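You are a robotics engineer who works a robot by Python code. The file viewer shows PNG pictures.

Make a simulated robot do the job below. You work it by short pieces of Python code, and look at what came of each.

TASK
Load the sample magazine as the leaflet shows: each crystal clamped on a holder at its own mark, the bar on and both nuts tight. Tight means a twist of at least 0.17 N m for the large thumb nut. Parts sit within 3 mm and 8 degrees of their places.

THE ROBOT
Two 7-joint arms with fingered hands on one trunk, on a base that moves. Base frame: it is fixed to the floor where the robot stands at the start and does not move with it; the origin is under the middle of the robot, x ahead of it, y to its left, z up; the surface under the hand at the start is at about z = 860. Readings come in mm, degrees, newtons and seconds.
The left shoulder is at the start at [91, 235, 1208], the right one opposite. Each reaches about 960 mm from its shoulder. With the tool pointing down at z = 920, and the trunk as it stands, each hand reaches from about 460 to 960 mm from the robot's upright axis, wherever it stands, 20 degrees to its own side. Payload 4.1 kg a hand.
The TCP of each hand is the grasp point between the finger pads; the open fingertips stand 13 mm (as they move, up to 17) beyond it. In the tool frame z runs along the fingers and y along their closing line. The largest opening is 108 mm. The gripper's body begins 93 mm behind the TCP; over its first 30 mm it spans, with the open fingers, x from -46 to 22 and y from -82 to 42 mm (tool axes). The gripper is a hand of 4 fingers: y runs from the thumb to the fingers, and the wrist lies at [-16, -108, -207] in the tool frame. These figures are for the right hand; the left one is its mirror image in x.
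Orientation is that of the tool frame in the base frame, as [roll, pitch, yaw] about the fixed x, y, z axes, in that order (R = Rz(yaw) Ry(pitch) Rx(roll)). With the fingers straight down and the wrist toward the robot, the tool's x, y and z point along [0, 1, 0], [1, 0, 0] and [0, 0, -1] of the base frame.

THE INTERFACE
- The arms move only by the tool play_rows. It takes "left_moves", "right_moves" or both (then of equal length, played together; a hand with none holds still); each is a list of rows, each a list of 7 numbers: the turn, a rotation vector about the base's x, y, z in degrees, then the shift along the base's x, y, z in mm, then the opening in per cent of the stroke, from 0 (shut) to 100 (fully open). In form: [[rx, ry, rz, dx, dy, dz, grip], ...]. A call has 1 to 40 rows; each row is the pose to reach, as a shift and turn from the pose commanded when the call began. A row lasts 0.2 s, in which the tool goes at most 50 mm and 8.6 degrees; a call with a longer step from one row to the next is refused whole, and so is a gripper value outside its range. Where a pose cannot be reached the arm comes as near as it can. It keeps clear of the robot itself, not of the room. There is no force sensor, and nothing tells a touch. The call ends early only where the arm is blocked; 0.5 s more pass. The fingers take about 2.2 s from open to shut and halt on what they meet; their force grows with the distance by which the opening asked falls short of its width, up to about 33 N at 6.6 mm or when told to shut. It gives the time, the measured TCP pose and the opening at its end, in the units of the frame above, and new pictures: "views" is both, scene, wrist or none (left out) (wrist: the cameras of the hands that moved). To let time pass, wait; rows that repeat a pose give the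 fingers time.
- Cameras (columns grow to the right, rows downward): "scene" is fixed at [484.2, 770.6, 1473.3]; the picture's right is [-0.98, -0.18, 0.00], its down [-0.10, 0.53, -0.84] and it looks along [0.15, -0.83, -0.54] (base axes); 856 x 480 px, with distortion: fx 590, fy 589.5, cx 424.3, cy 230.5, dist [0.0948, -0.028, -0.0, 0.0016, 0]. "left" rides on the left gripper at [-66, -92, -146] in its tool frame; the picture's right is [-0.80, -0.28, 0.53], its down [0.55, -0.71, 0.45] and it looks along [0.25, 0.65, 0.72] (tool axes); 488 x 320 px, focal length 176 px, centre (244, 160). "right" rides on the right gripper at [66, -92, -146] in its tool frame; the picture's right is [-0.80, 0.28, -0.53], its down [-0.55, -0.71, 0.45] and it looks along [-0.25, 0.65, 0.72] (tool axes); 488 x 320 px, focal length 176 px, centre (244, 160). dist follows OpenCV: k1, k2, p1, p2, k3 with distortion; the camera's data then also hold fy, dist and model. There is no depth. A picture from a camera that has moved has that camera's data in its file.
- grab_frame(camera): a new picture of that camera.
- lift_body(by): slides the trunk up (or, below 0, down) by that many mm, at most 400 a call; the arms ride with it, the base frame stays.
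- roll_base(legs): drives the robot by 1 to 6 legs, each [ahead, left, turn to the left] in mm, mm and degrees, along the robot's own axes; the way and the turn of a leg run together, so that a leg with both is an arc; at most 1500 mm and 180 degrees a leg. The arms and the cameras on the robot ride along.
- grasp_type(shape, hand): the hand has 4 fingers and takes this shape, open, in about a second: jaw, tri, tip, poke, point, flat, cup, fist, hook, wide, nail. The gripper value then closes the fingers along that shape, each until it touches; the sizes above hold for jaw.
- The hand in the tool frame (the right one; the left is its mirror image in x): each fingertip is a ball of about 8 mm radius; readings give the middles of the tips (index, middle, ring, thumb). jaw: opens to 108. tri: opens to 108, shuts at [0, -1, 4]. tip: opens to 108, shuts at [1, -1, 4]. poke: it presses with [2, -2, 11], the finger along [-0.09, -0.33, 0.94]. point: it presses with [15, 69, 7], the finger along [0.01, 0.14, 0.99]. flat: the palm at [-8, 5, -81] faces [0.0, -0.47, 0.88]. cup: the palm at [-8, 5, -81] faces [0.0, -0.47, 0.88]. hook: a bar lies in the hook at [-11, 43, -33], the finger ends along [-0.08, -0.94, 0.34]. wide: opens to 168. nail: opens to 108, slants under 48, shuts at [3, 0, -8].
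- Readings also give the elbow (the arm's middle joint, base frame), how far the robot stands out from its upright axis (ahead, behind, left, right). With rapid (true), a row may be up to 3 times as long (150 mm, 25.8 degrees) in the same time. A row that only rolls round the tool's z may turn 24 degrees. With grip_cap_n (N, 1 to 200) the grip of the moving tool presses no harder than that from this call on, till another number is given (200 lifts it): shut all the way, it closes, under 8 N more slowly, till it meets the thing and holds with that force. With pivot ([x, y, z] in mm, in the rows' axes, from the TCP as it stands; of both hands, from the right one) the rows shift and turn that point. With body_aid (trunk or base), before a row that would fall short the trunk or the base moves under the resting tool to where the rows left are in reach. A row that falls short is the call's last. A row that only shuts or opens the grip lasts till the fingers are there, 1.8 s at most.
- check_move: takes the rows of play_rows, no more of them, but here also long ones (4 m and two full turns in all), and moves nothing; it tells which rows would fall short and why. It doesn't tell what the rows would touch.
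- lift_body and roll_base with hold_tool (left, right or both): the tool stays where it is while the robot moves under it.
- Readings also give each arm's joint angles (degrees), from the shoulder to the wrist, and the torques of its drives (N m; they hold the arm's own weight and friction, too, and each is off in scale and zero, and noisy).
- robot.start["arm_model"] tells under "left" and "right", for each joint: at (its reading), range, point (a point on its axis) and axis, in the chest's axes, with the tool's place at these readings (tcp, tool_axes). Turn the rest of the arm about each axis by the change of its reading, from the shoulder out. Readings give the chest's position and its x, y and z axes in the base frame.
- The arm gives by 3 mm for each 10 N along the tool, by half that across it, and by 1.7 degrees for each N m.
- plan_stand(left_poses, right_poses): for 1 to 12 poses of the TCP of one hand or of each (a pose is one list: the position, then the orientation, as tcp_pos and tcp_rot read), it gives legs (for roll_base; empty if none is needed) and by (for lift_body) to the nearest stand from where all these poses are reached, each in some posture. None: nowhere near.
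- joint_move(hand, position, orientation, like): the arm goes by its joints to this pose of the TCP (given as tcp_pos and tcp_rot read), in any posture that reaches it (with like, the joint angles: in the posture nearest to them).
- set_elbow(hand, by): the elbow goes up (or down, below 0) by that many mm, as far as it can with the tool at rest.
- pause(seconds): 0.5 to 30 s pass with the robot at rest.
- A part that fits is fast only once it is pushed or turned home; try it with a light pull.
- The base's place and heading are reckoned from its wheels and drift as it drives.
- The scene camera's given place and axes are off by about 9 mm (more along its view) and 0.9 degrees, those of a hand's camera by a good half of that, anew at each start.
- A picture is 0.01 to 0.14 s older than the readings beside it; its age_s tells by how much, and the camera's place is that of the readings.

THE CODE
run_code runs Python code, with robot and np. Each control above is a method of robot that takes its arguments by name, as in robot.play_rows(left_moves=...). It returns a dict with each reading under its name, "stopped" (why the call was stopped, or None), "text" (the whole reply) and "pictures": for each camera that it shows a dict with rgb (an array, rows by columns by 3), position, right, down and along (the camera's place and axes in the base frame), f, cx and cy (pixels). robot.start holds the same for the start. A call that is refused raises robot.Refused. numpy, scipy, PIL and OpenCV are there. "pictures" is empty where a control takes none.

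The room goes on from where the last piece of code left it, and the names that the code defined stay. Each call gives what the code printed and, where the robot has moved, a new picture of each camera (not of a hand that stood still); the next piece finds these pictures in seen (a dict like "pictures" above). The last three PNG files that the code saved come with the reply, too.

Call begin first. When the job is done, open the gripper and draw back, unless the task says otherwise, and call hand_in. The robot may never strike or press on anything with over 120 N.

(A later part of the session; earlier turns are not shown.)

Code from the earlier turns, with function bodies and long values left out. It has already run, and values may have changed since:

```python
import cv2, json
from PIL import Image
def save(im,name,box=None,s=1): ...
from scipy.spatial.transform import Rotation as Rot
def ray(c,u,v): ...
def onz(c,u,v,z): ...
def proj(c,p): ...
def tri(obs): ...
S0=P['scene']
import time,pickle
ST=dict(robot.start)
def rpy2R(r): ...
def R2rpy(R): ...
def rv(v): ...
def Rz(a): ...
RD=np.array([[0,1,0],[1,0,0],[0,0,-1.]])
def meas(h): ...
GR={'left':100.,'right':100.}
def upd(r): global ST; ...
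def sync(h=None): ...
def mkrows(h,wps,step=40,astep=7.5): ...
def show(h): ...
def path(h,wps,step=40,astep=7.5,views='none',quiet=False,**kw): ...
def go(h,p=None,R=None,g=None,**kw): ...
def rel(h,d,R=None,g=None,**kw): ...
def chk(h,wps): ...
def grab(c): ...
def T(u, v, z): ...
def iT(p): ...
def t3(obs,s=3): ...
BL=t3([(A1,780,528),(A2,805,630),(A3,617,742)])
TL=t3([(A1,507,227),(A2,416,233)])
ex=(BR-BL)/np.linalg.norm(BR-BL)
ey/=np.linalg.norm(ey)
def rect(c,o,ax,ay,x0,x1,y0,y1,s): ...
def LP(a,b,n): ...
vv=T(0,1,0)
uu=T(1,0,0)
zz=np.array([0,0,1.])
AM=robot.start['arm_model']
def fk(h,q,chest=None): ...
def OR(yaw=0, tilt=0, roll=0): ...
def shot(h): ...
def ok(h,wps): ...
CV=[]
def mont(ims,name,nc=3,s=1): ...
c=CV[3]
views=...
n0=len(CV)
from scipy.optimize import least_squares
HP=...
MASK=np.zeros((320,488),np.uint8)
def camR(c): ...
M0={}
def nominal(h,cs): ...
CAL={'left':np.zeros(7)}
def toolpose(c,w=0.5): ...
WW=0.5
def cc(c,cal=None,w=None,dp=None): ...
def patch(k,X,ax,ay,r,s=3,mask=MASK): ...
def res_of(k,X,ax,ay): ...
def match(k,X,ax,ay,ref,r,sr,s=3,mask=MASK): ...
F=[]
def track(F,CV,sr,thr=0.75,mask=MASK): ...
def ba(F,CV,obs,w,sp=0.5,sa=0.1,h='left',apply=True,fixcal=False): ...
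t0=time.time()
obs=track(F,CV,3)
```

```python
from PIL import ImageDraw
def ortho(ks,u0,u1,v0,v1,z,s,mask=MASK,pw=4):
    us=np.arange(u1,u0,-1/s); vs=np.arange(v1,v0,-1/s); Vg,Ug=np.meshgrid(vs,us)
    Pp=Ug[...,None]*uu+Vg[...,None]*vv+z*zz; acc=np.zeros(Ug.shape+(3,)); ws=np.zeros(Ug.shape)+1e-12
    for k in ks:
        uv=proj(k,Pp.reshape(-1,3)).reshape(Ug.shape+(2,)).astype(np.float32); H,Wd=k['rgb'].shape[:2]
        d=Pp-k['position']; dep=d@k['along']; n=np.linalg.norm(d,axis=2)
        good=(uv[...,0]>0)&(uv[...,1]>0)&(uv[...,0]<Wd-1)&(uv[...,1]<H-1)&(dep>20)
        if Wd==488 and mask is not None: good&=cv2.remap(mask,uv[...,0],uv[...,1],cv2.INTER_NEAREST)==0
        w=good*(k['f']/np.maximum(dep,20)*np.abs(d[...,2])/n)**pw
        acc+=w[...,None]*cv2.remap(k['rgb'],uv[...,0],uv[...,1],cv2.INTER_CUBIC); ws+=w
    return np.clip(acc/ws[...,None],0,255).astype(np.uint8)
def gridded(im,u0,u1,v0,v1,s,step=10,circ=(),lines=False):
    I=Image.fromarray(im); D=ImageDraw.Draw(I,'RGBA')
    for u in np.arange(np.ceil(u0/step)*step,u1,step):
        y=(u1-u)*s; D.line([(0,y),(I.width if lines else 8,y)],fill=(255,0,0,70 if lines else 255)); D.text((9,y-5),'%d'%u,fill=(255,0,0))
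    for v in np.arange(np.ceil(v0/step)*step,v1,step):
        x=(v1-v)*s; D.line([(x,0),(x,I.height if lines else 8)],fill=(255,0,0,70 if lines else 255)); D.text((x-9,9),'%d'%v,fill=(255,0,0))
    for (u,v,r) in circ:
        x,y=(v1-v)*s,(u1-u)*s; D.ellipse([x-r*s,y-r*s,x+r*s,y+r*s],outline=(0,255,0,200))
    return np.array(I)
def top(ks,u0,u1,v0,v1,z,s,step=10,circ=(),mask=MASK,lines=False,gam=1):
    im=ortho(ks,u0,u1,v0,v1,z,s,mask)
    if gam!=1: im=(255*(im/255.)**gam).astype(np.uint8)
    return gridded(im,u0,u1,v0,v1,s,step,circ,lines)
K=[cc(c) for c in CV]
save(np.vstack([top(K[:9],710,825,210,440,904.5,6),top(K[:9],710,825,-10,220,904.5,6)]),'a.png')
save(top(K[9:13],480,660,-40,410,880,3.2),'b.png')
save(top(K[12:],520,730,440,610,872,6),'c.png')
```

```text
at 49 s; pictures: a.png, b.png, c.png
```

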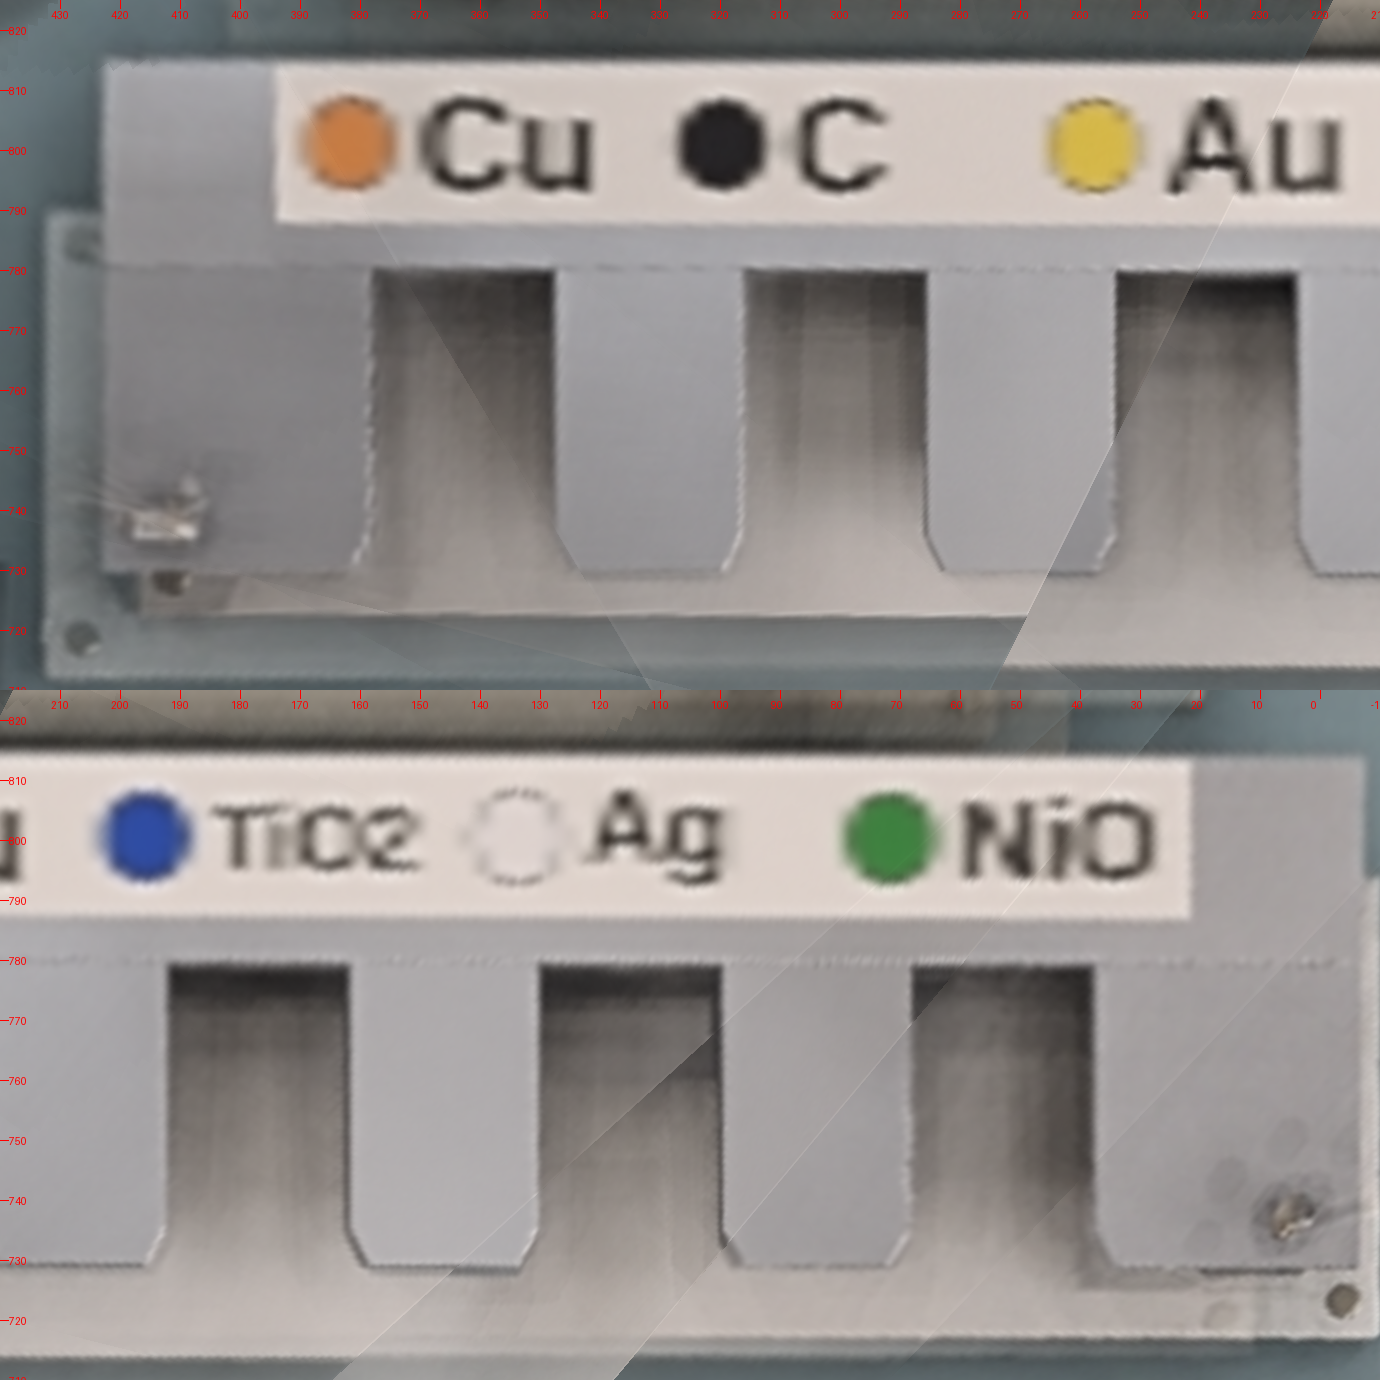

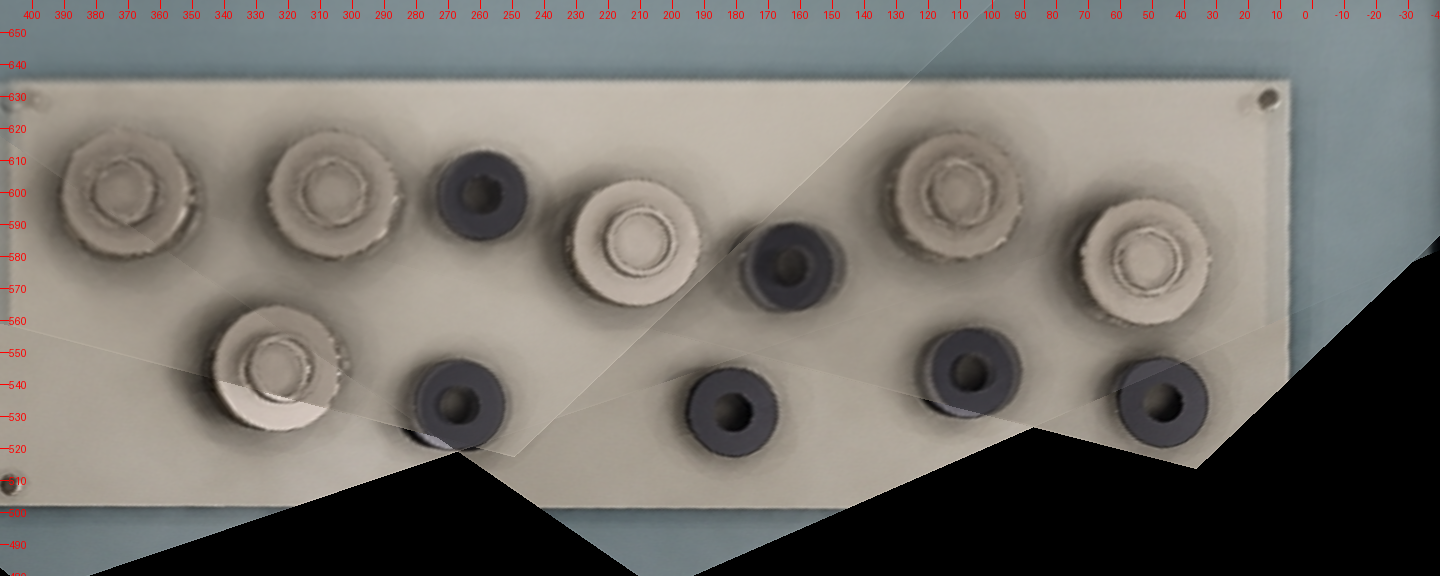

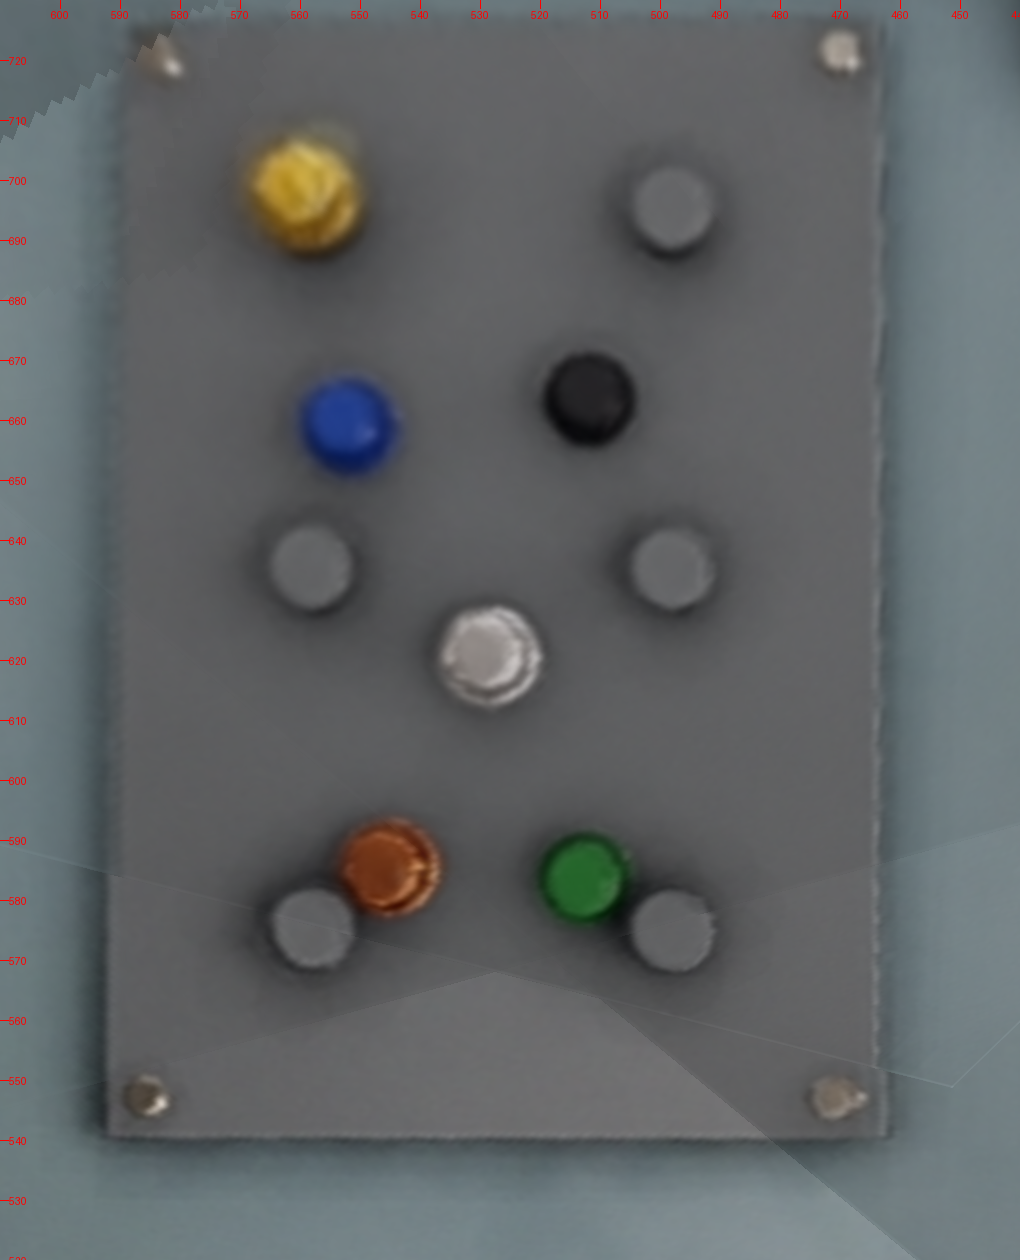

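```python
def crop(k,X,hw,out=360,circles=(),pts=(),gam=1):
    # virtual camera looking straight at X, upright; hw = half width in mm
    d=X-k['position']; dist=np.linalg.norm(d); d=d/dist
    rt=np.cross(d,zz); rt/=np.linalg.norm(rt); dn=np.cross(d,rt)
    xs=(np.arange(out)-(out-1)/2)/(out/2)*hw; A,B=np.meshgrid(xs,xs)
    uv=proj(k,(X+A[...,None]*rt+B[...,None]*dn).reshape(-1,3)).reshape(out,out,2).astype(np.float32)
    im=cv2.remap(k['rgb'],uv[...,0],uv[...,1],cv2.INTER_CUBIC)
    if gam!=1: im=(255*(im/255.)**gam).astype(np.uint8)
    def pj(Pp):
        q=np.atleast_2d(Pp)-k['position']; s=dist/(q@d); return np.stack([q@rt*s,q@dn*s],1)/hw*(out/2)+(out-1)/2
    for ci in circles:
        C,r=ci[0],ci[1]; Rr=ci[2] if len(ci)>2 else np.eye(3)
        th=np.linspace(0,2*np.pi,48,endpoint=False); q=pj(C+r*np.stack([np.cos(th),np.sin(th),0*th],1)@Rr.T)
        for a in q: cv2.circle(im,(int(a[0]*16),int(a[1]*16)),12,(0,255,0),-1,cv2.LINE_AA,4)
    for p_ in pts:
        a=pj(p_)[0]; cv2.circle(im,(int(a[0]*16),int(a[1]*16)),32,(255,0,0),-1,cv2.LINE_AA,4)
    cv2.putText(im,'el%.0f d%.0f'%(np.degrees(np.arcsin(-d[2])),dist),(3,14),0,.45,(255,0,0),1)
    return im
# scene camera calibration
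SC=dict(seen['scene']); Sc=dict(S0)
def scn(c):
    k=dict(c); 
    for a in('position','right','down','along'): k[a]=SCAL[a]
    k['cx']=SCAL['cx'];k['cy']=SCAL['cy']
    return k
SCAL={a:np.array(S0[a],float) for a in('position','right','down','along')}; SCAL['cx']=S0['cx']-.5; SCAL['cy']=S0['cy']-.5
def fit_scene(P3,P2):
    R0_=Rot.from_matrix(camR(S0)).as_matrix()
    def st(x):
        R=R0_@rv(x[3:]); SCAL.update(position=np.array(S0['position'])+x[:3],right=R[:,0],down=R[:,1],along=R[:,2])
    def f(x):
        st(x); return np.r_[((proj(scn(S0),P3)-P2)/.3).ravel(),x/[20,20,20,2,2,2]]
    s=least_squares(f,np.zeros(6),loss='soft_l1'); st(s.x); print(s.x.round(2).tolist(),np.median(np.abs(s.fun[:-6]))*.3)
P3=[T(801,381.5,904.8),T(801,319.5,904.8),T(801,257.5,904.8),T(800.6,195.7,904.8),T(800.4,71.7,904.8),BL,TL,T(721.5,470,864),T(547,585.5,864),T(547,471,864)]
P2=[(261,276.5),(287.5,256),(311.3,237.7),(333.5,221),(372.7,191),(240,258.5),(131,104),(262.3,345.3),(303.7,458.3),(362,390)]
fit_scene(np.array(P3),np.array(P2))
ks=scn(S0); P3=[];P2=[]
for f in F:
    sc=[(res_of(k,f['X'],f['ax'],f['ay']) if patch(k,f['X'],f['ax'],f['ay'],f['r'],1) is not None else 0) for k in K]
    ref=patch(K[int(np.argmax(sc))],f['X'],f['ax'],f['ay'],f['r'])
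    if ref is None: continue
    m=match(ks,f['X'],f['ax'],f['ay'],cv2.GaussianBlur(ref,(0,0),2),f['r'],6)
    if m is not None and m[1]>.7: P3.append(f['X']);P2.append(m[0])
print(len(P3))
P3+=[T(721.5,470,864),T(547,585.5,864),T(547,471,864)];P2+=[(262.3,345.3),(303.7,458.3),(362,390)]
fit_scene(np.array(P3),np.array(P2)); ks=scn(S0)
H1=T(545,323,876);H2=T(600,372,876);H3=T(579,51,876)
mont([crop(ks,H1,30,480),crop(ks,H3,30,480),crop(K[14],H2,30,480),crop(K[12],H1,30,480),crop(K[12],T(584,211,876),30,480),crop(K[10],H3,30,480)],'a.png')
mont([crop(ks,T(697,558,872),20,480),crop(ks,T(621,528,868),20,480),crop(ks,T(533,266,868),20,480),crop(ks,T(737,409,910),25,480),crop(ks,T(733,331,903),25,480),crop(K[13],T(737,409,910),25,480)],'b.png')
```

```text
[-7.32, 5.68, -7.71, 0.25, -1.09, 1.23] 0.4619397365430302
40
[-3.04, 2.18, -10.36, 0.19, -0.91, 1.31] 0.102394162852832
at 49 s; pictures: a.png, b.png
```

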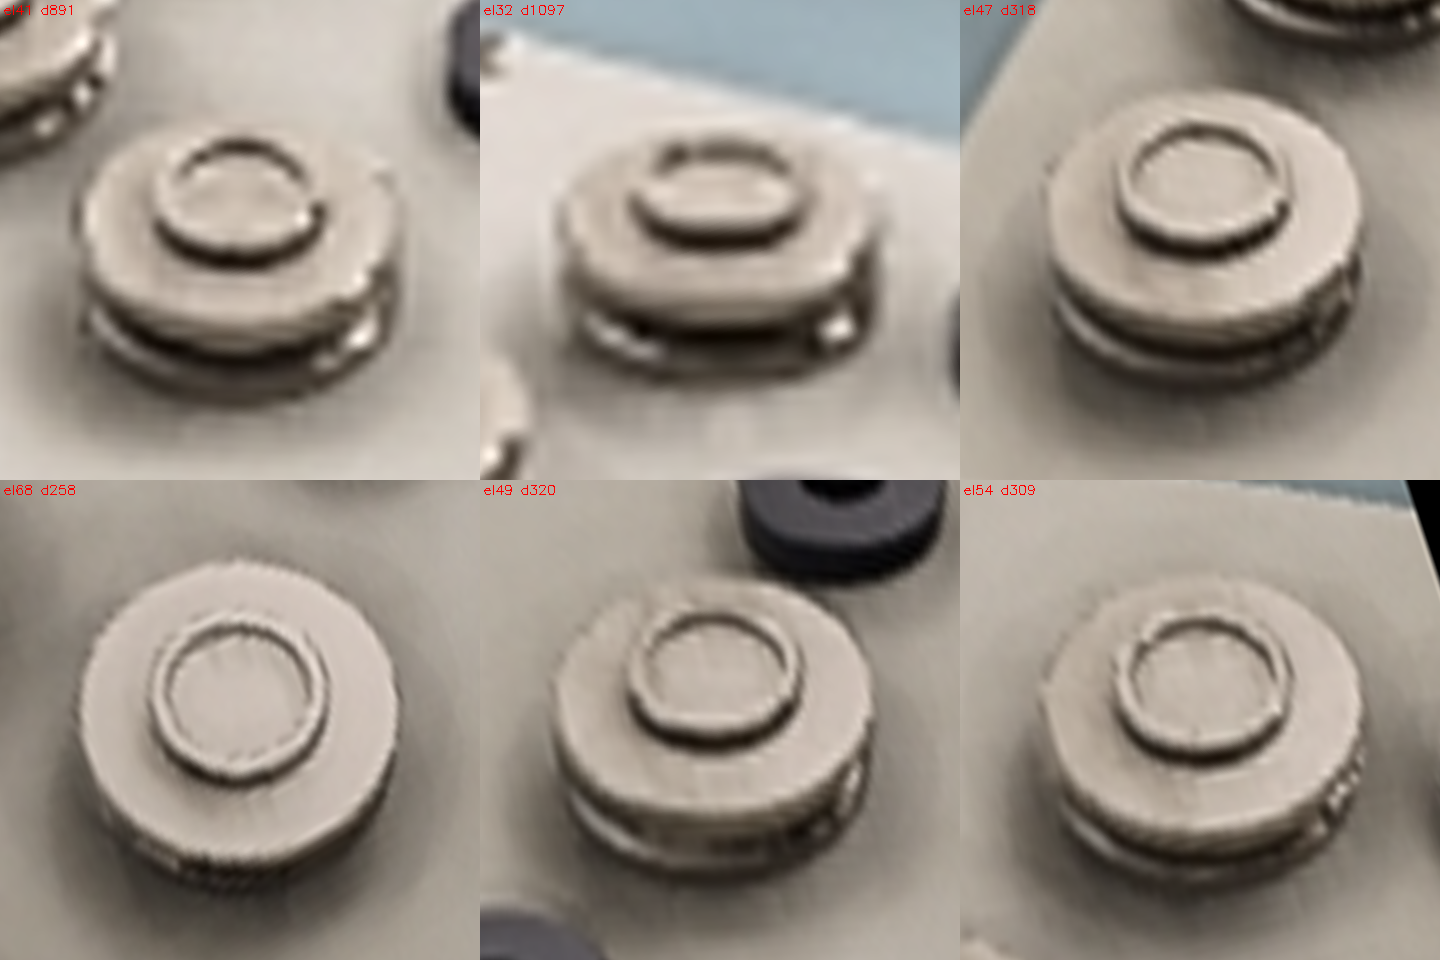

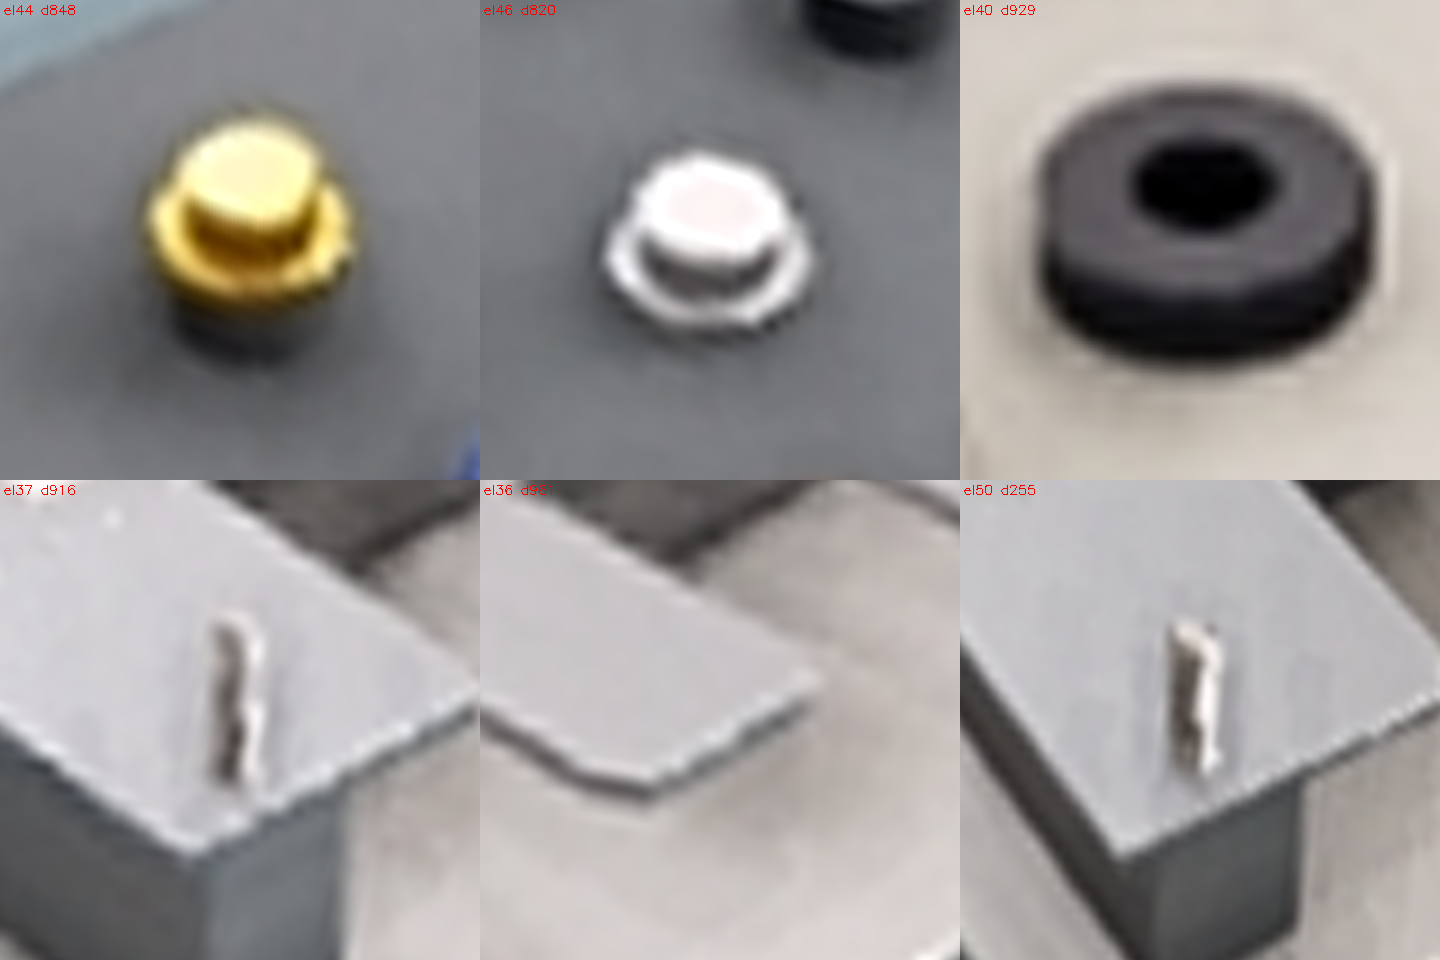

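```python
go('left',T(680,450,1000),OR(),g=100)
FT={}; ims=[]
def grip(h,g,cap=None,n=1,quiet=True):
    kw={} if cap is None else dict(grip_cap_n=cap)
    r=upd(robot.play_rows(**{h+'_moves':[[0,0,0,0,0,0,float(g)]]*n},**kw)); GR[h]=g
    if r['stopped']: print('STOPPED',r['stopped']); sync(h)
    if not quiet: print('grip',g,ST[h+'_opening'],ST[h+'_fingertips'])
    return r
def shape(h,s):
    r=upd(robot.grasp_type(shape=s,hand=h)); GR[h]=100.; return r
for s in('tri','tip','nail'):
    r=shape('left',s); print(s,r['stopped'],r['left_opening'])
    for g in (50,37,26,11):
        grip('left',g,n=2,quiet=False); c=shot('left'); FT[s,g]=c
        ims.append(crop(cc(c),c['tp'],50,360))
mont(ims,'a.png',4)
```

```text
left t=50 pos [ 791.9  190.7 1000.8] rpy [-179.8   -0.1   69.8] err [-1.   0.4  0.8] aerr [ 0.2  0.2 -0.2] open 105.6 stopped None
tri None 105.5
grip 50 53.5 [[-9.8, 35.0, 5.0], [9.1, 35.1, 3.7], [27.1, -8.7, -60.3], [2.3, -34.7, 3.0]]
grip 37 37.9 [[-9.2, 27.9, 4.7], [9.4, 28.2, 5.2], [27.0, -8.5, -59.0], [1.5, -28.9, 3.1]]
grip 26 26.1 [[-8.6, 22.4, 4.3], [8.6, 20.9, 4.9], [27.1, -8.2, -59.2], [1.5, -21.9, 3.1]]
grip 11 11.7 [[-8.6, 13.1, 4.2], [8.9, 13.2, 4.0], [27.3, -6.3, -60.5], [0.0, -14.5, 2.9]]
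tip None 105.5
grip 50 55.3 [[-0.1, 35.4, 4.3], [10.1, -4.4, -50.8], [27.5, -7.7, -59.9], [2.7, -34.7, 2.9]]
grip 37 41.5 [[0.0, 26.3, 3.9], [10.1, -4.4, -50.8], [27.1, -8.2, -60.1], [2.0, -27.3, 3.0]]
grip 26 24.9 [[-0.2, 21.2, 5.1], [9.0, -3.9, -50.9], [27.1, -8.2, -60.1], [1.3, -22.1, 2.9]]
grip 11 10.0 [[-1.0, 12.5, 5.4], [10.6, -4.5, -49.8], [27.6, -7.9, -58.0], [-0.2, -14.9, 2.7]]
nail None 104.5
grip 50 53.8 [[0.1, 35.0, -3.7], [9.6, -4.0, -50.7], [27.4, -7.7, -59.5], [1.8, -34.7, -6.6]]
grip 37 40.5 [[-0.8, 27.7, -8.8], [9.8, -4.1, -50.8], [27.4, -7.7, -59.5], [1.2, -28.8, -9.1]]
grip 26 28.6 [[-0.6, 21.6, -7.7], [9.0, -3.7, -50.7], [27.4, -7.7, -59.5], [0.0, -22.6, -8.1]]
grip 11 10.2 [[-3.3, 13.5, -6.6], [9.6, -3.9, -50.9], [27.4, -7.7, -59.5], [-1.4, -13.9, -9.3]]
at 69 s; pictures: scene, left, a.png
```

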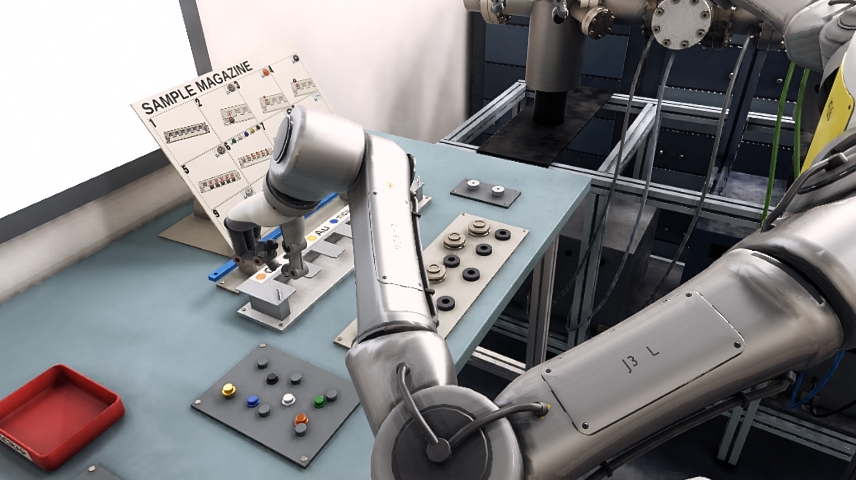

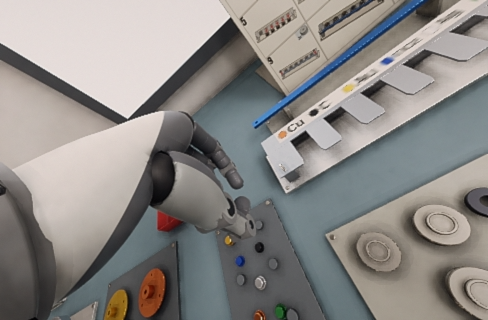

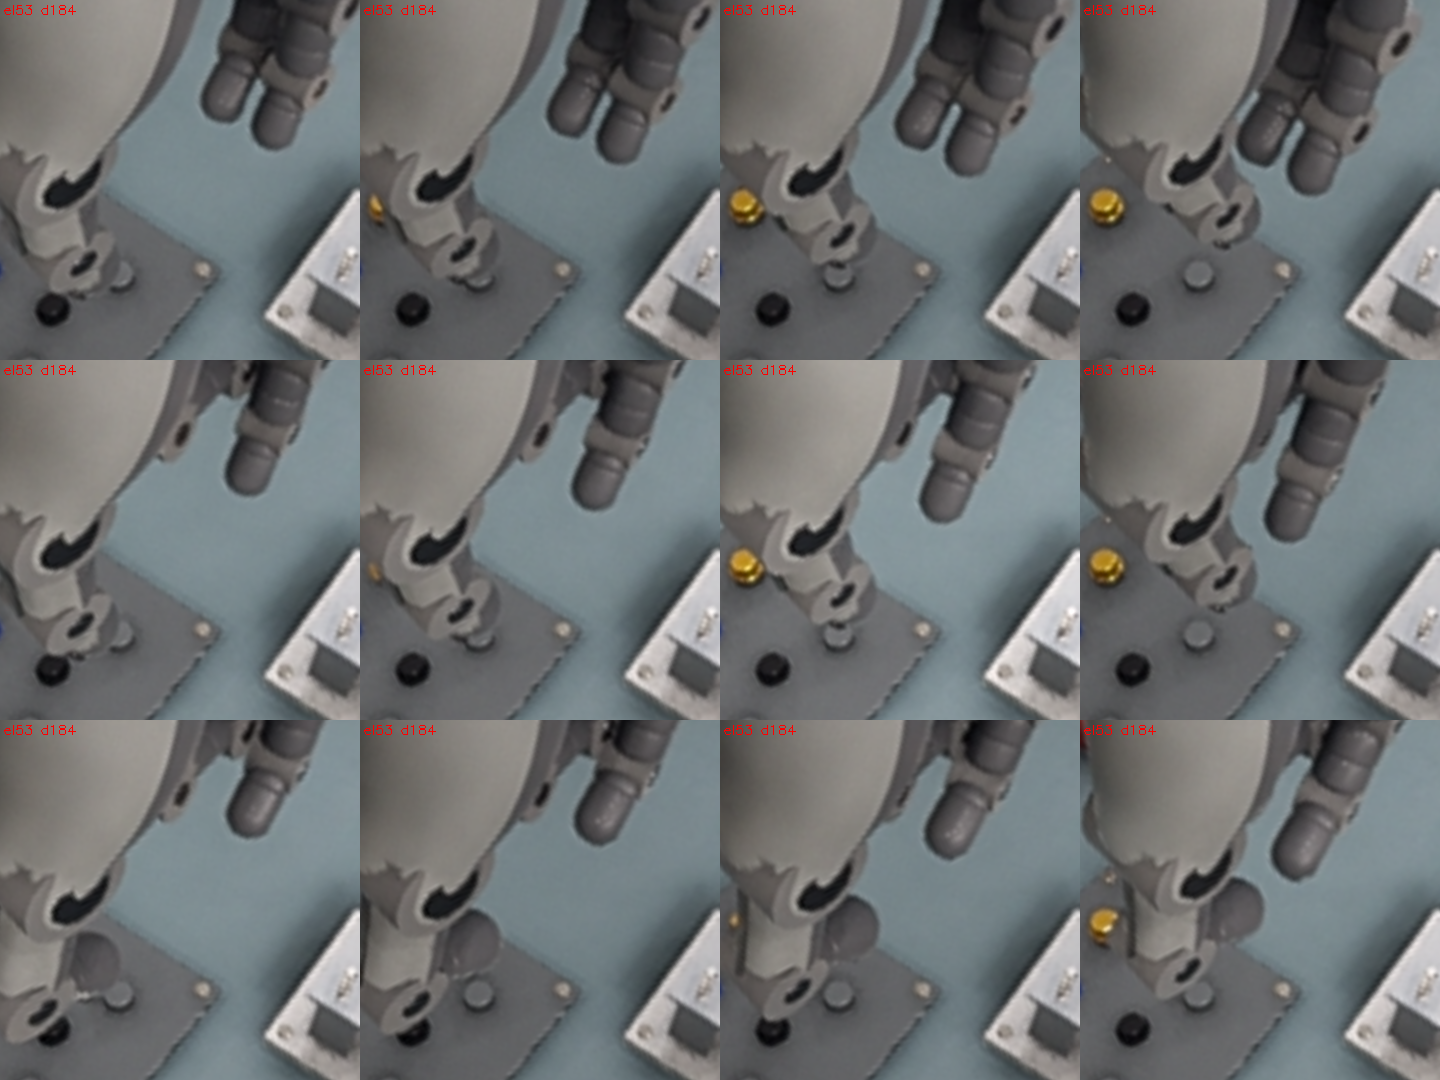

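```python
def ik(h,p,R,q0=None,wq=0.02):
    q0=np.array(ST[h+'_joint angles']) if q0 is None else np.array(q0)
    lo,hi=np.array(AM[h]['range']).T
    def f(q):
        pp,RR,_=fk(h,q); return np.r_[pp-p,np.degrees(Rot.from_matrix(RR@R.T).as_rotvec())*4,(q-q0)*wq]
    s=least_squares(f,np.clip(q0,lo+1.01,hi-1.01),bounds=(lo+1,hi-1)); return s.x,np.linalg.norm(s.fun[:6])
shape('left','tip'); grip('left',0)
Rs=OR(-50,0,80); cam=Rs@M0['left'][0]; print(iT(cam), iT(Rs@[16,-108,-207]), iT(Rs@[.25,.65,.72]))
for p in (T(680,380,1020),T(620,350,945),T(770,330,975)):
    q,e=ik('left',p,Rs); print(q,e,iT(fk('left',q)[2][3])); print(ok('left',[(T(680,400,1020),Rs),(p,Rs)]))
```

```text
[-177.5  -30.5  -39.4] [-223.5  -46.5   51.7] [ 1.  -0.   0.1]
[ 46.2  57.5 -68.2 120.8 -21.  -73.5  12.1] 0.010695226654431724 [ 318.6  639.9 1068.1]
True
[ 40.6  52.6 -76.9 121.8 -33.2 -80.7  16.9] 0.012355237221248087 [ 304.8  624.6 1021.2]
True
[ 53.8  45.8 -74.4  99.  -21.5 -66.3  18. ] 0.010974698283409308 [ 376.2  571.6 1056.5]
True
at 74 s; pictures: scene, left
```

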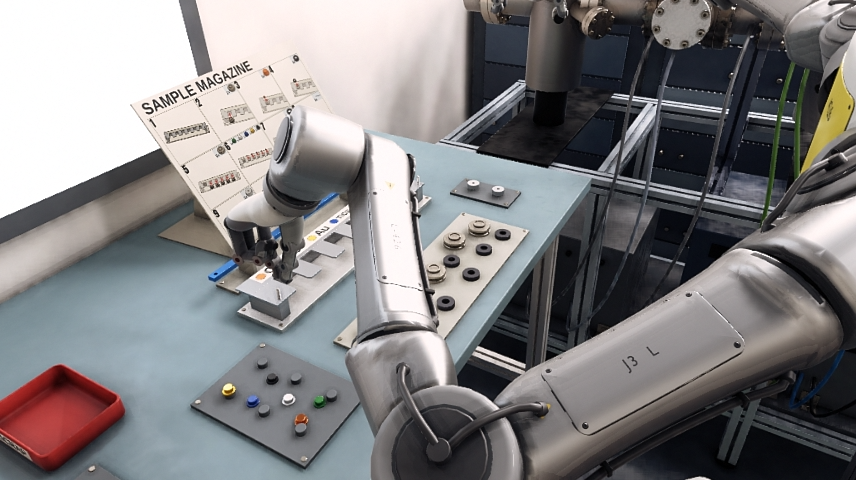

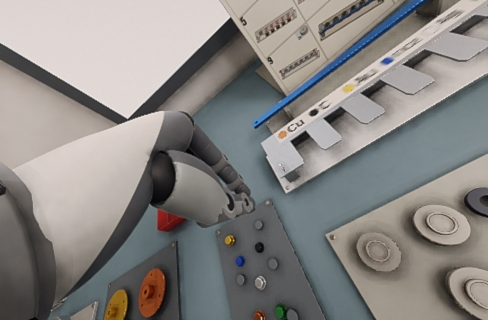

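```python
go('left',T(680,400,1020),Rs); print(ST['left_joint angles'],iT(ST['left_elbow']))
go('left',T(760,340,985),Rs,step=25); print(ST['left_joint angles'],iT(ST['left_elbow']))
LO=[shot('left')]
```

```text
left t=77 pos [ 775.   142.7 1019.1] rpy [179.8 -79.9  20.1] err [-0.8 -0.6 -0.9] aerr [-0.1  0.1 -0.1] open 0.1 stopped None
[45.9, 61.3, -68.9, 121.9, -21.3, -71.5, 14.6] [ 302.9  656.5 1083.7]
left t=80 pos [830.6  59.8 986.6] rpy [-179.6  -79.9   19.5] err [0.1 0.2 1.6] aerr [ 0.   0.1 -0.1] open 0.1 stopped None
[52.1, 47.9, -71.8, 103.3, -21.1, -67.2, 15.5] [ 366.2  586.4 1057.2]
at 80 s; pictures: scene, left
```

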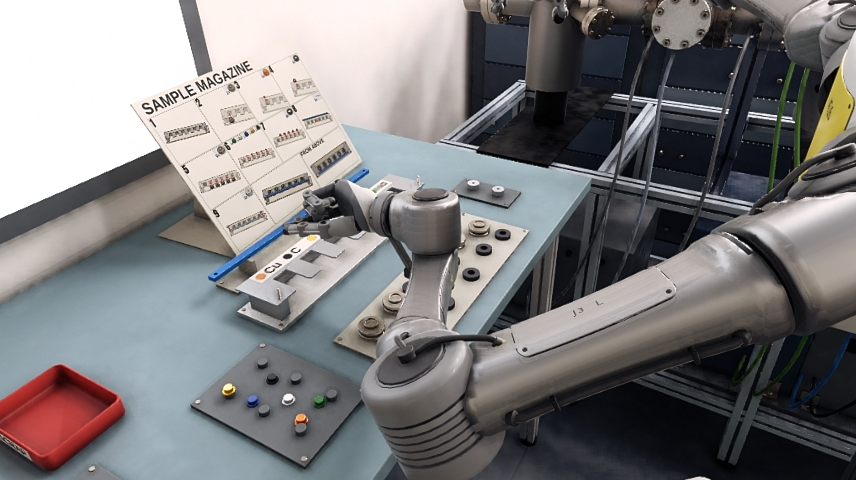

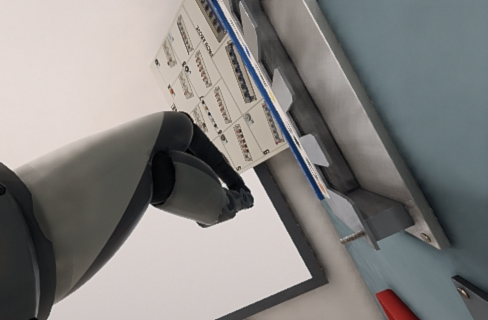

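```python
go('left',T(815,360,972),Rs,step=20); LO.append(shot('left'))
go('left',T(640,370,975),Rs,step=25); LO.append(shot('left'))
go('left',T(630,370,950),Rs,step=10); LO.append(shot('left')); print(ST['left_joint angles'],iT(ST['left_elbow']))
k1,k2,k3=cc(LO[1]),cc(LO[2]),cc(LO[3])
mont([crop(k1,T(730,331.8,903),25,700),crop(k1,T(737,409,912),25,700),crop(k3,T(545,323,872),30,700),crop(k3,T(600,372,872),30,700)],'a.png',2)
```

```text
left t=81 pos [891.8  59.6 973.4] rpy [-179.6  -79.9   19.6] err [2.8 0.1 1.4] aerr [ 0.   0.1 -0. ] open 0.1 stopped None
left t=83 pos [728.1 130.2 974.8] rpy [179.6 -79.9  20.2] err [ 0.1  1.4 -0.2] aerr [-0.1  0.1 -0.2] open 0.1 stopped None
left t=84 pos [717.7 132.9 951.5] rpy [-179.8  -79.9   19.6] err [-0.9  0.7  1.5] aerr [-0.   0.1 -0.2] open 0.1 stopped None
[39.4, 55.6, -74.4, 122.2, -32.5, -77.5, 17.1] [ 295.2  637.8 1030.2]
at 84 s; pictures: scene, left, a.png
```

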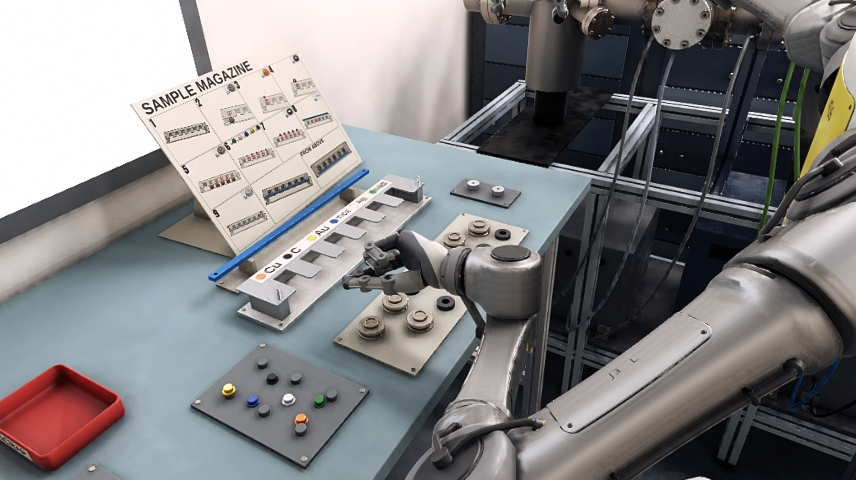

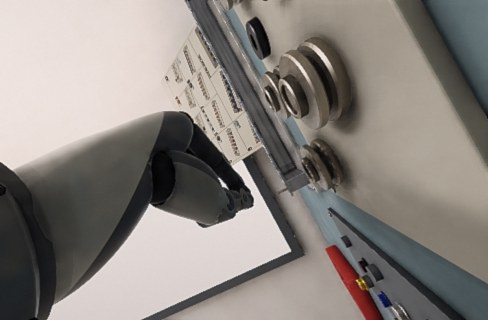

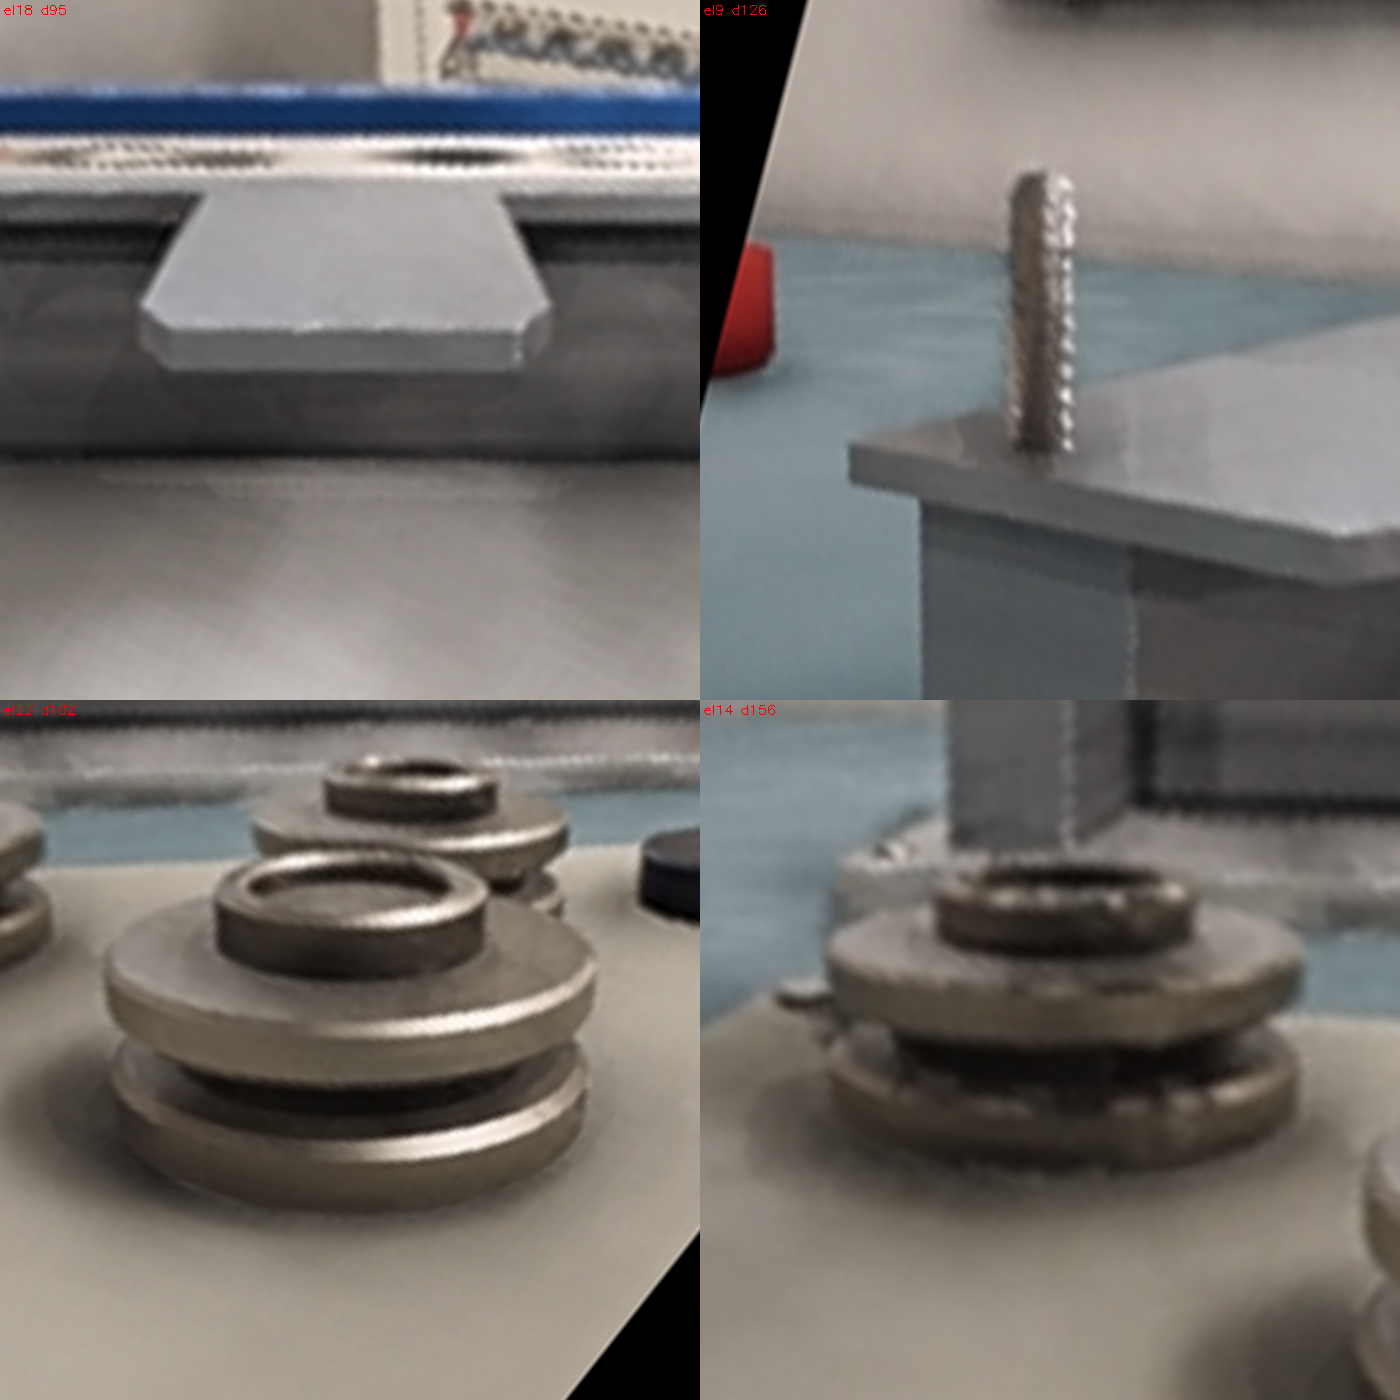

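```python
def setrefs(F,K):
    for f in F:
        sc=[(res_of(k,f['X'],f['ax'],f['ay']) if patch(k,f['X'],f['ax'],f['ay'],f['r']+1,1) is not None else 0) for k in K]
        f['ref']=patch(K[int(np.argmax(sc))],f['X'],f['ax'],f['ay'],f['r']) if max(sc)>0 else None
setrefs(F,K)
# wider mask for an open hand
HP2=np.array([(0,158),(50,138),(162,106),(198,110),(215,122),(246,142),(268,185),(270,230),(272,280),(250,282),(190,258),(150,214),(58,305),(58,320),(0,320)],np.int32)
MASK2=np.zeros((320,488),np.uint8); cv2.fillPoly(MASK2,[HP2],1)
def localize(c,mask=None,verbose=True,feats=None):
    if mask is None: mask=MASK2 if c['hand']=='left' else MASK2[:,::-1].copy()
    c['dp']=np.zeros(6); n=0
    for sr in (4,2):
        k=cc(c); X=[];U=[]
        for f in (F if feats is None else feats):
            if f.get('ref') is None or (f['X']-k['position'])@k['along']<40: continue
            if res_of(k,f['X'],f['ax'],f['ay'])<0.3: continue
            m=match(k,f['X'],f['ax'],f['ay'],f['ref'],f['r'],sr,mask=mask)
            if m is not None and m[1]>.8: X.append(f['X']);U.append(m[0])
        n=len(X)
        if n<2: break
        X=np.array(X);U=np.array(U)
        def g(d): return np.r_[((proj(cc(c,dp=d),X)-U)/.1).ravel(),d/[.45,.45,.45,.06,.06,.06]]
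        s=least_squares(g,c['dp'],loss='soft_l1',f_scale=2); c['dp']=s.x
    if verbose: print('loc n',n,'dp',c['dp'].round(2).tolist(), ('res %.2f'%(np.median(np.abs(s.fun[:-6]))*.1) if n>=2 else ''))
    c['nf']=n
    return cc(c)
KL=[localize(c,MASK) for c in LO]
def holder_circ(u,v,z0,R=np.eye(3)):
    C=T(u,v,z0); a=R[:,2]
    return [(C+a*h,r,R) for h,r in HM]
HM=[(1,20),(5,20),(11,20),(15,20),(21,10),(21,8.7)]
mont([crop(KL[3],T(545,323,872),30,700,holder_circ(545,322.5,862.5)),crop(KL[3],T(600,372,872),30,700,holder_circ(599.5,371.5,862.5)),crop(K[12],T(545,323,876),30,700,holder_circ(545,322.5,862.5)),crop(KL[1],T(730,331.8,903),25,700,pts=[T(730,344.4,904.5),T(730,344.4,901.5),T(730,319.2,904.5),T(730,319.2,901.5),T(780,347.6,904.5),T(780,316,904.5)])],'a.png',2)
```

```text
loc n 6 dp [0.18, 0.35, -0.66, 0.04, 0.03, 0.04] res 0.02
loc n 6 dp [-0.39, -0.24, 0.25, 0.04, -0.03, -0.06] res 0.04
loc n 1 dp [0.0, 0.0, 0.0, 0.0, 0.0, 0.0] 
loc n 0 dp [0.0, 0.0, 0.0, 0.0, 0.0, 0.0]
at 84 s; pictures: a.png
```

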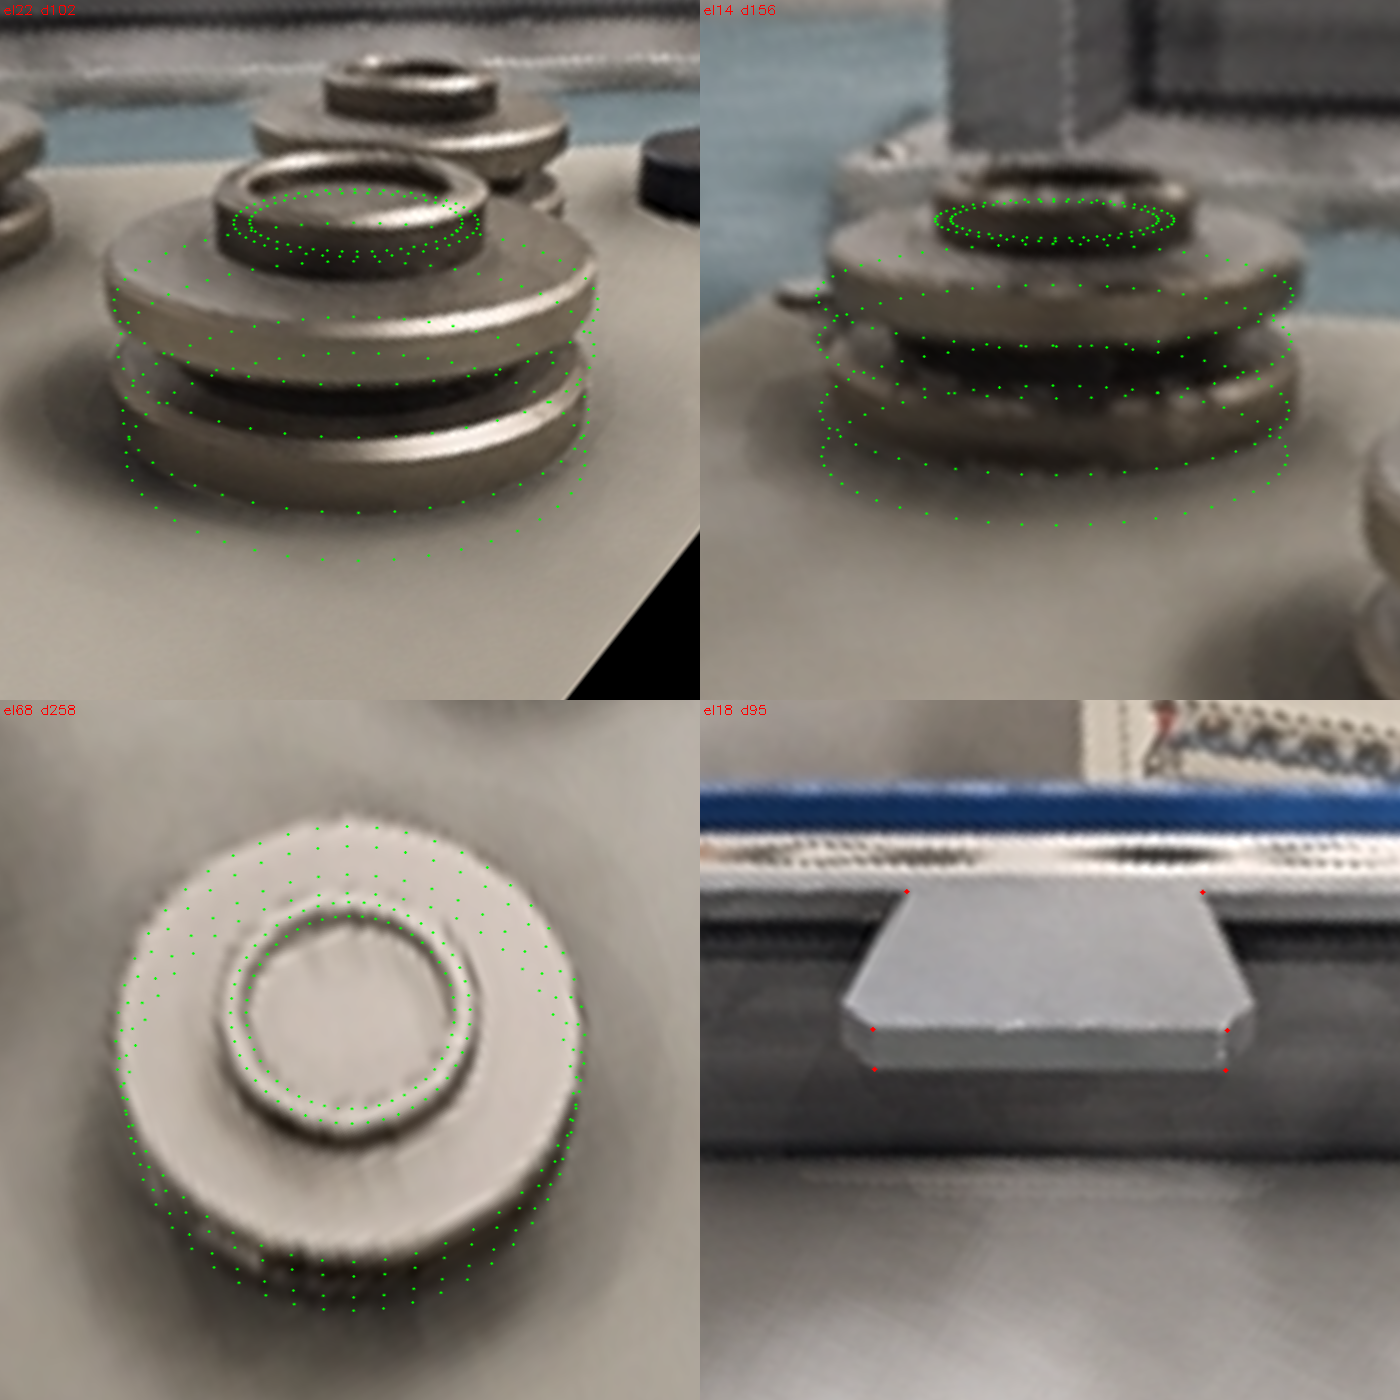

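```python
HM=[(1,20),(5,20),(11,20),(15,20),(16,19),(19.5,11),(20,8.6)]
def cyl(u,v,hs): return [(T(u,v,z),r) for z,r in hs]
mont([crop(KL[3],T(545,323,876),28,480,holder_circ(544,323,866)),crop(KL[2],T(545,323,876),28,480,holder_circ(544,323,866)),crop(K[12],T(545,323,876),28,480,holder_circ(544,323,866)),
crop(KL[3],T(533,266,870),20,480,cyl(532.5,266.3,[(866,14),(874,14),(874,6.2)]),gam=.6),crop(KL[2],T(533,266,870),20,480,cyl(532.5,266.3,[(866,14),(874,14),(874,6.2)]),gam=.6),crop(K[11],T(533,266,870),20,480,cyl(532.5,266.3,[(866,14),(874,14),(874,6.2)]),gam=.6),
crop(KL[3],T(621,528,870),20,480,cyl(620.5,528,[(866,8),(868,8),(873,5.5)]),gam=.7),crop(K[13],T(621,528,870),20,480,cyl(620.5,528,[(866,8),(868,8),(873,5.5)])),crop(ks,T(621,528,870),20,480,cyl(620.5,528,[(866,8),(868,8),(873,5.5)]))],'a.png',3)
```

```text
at 84 s; pictures: a.png
```

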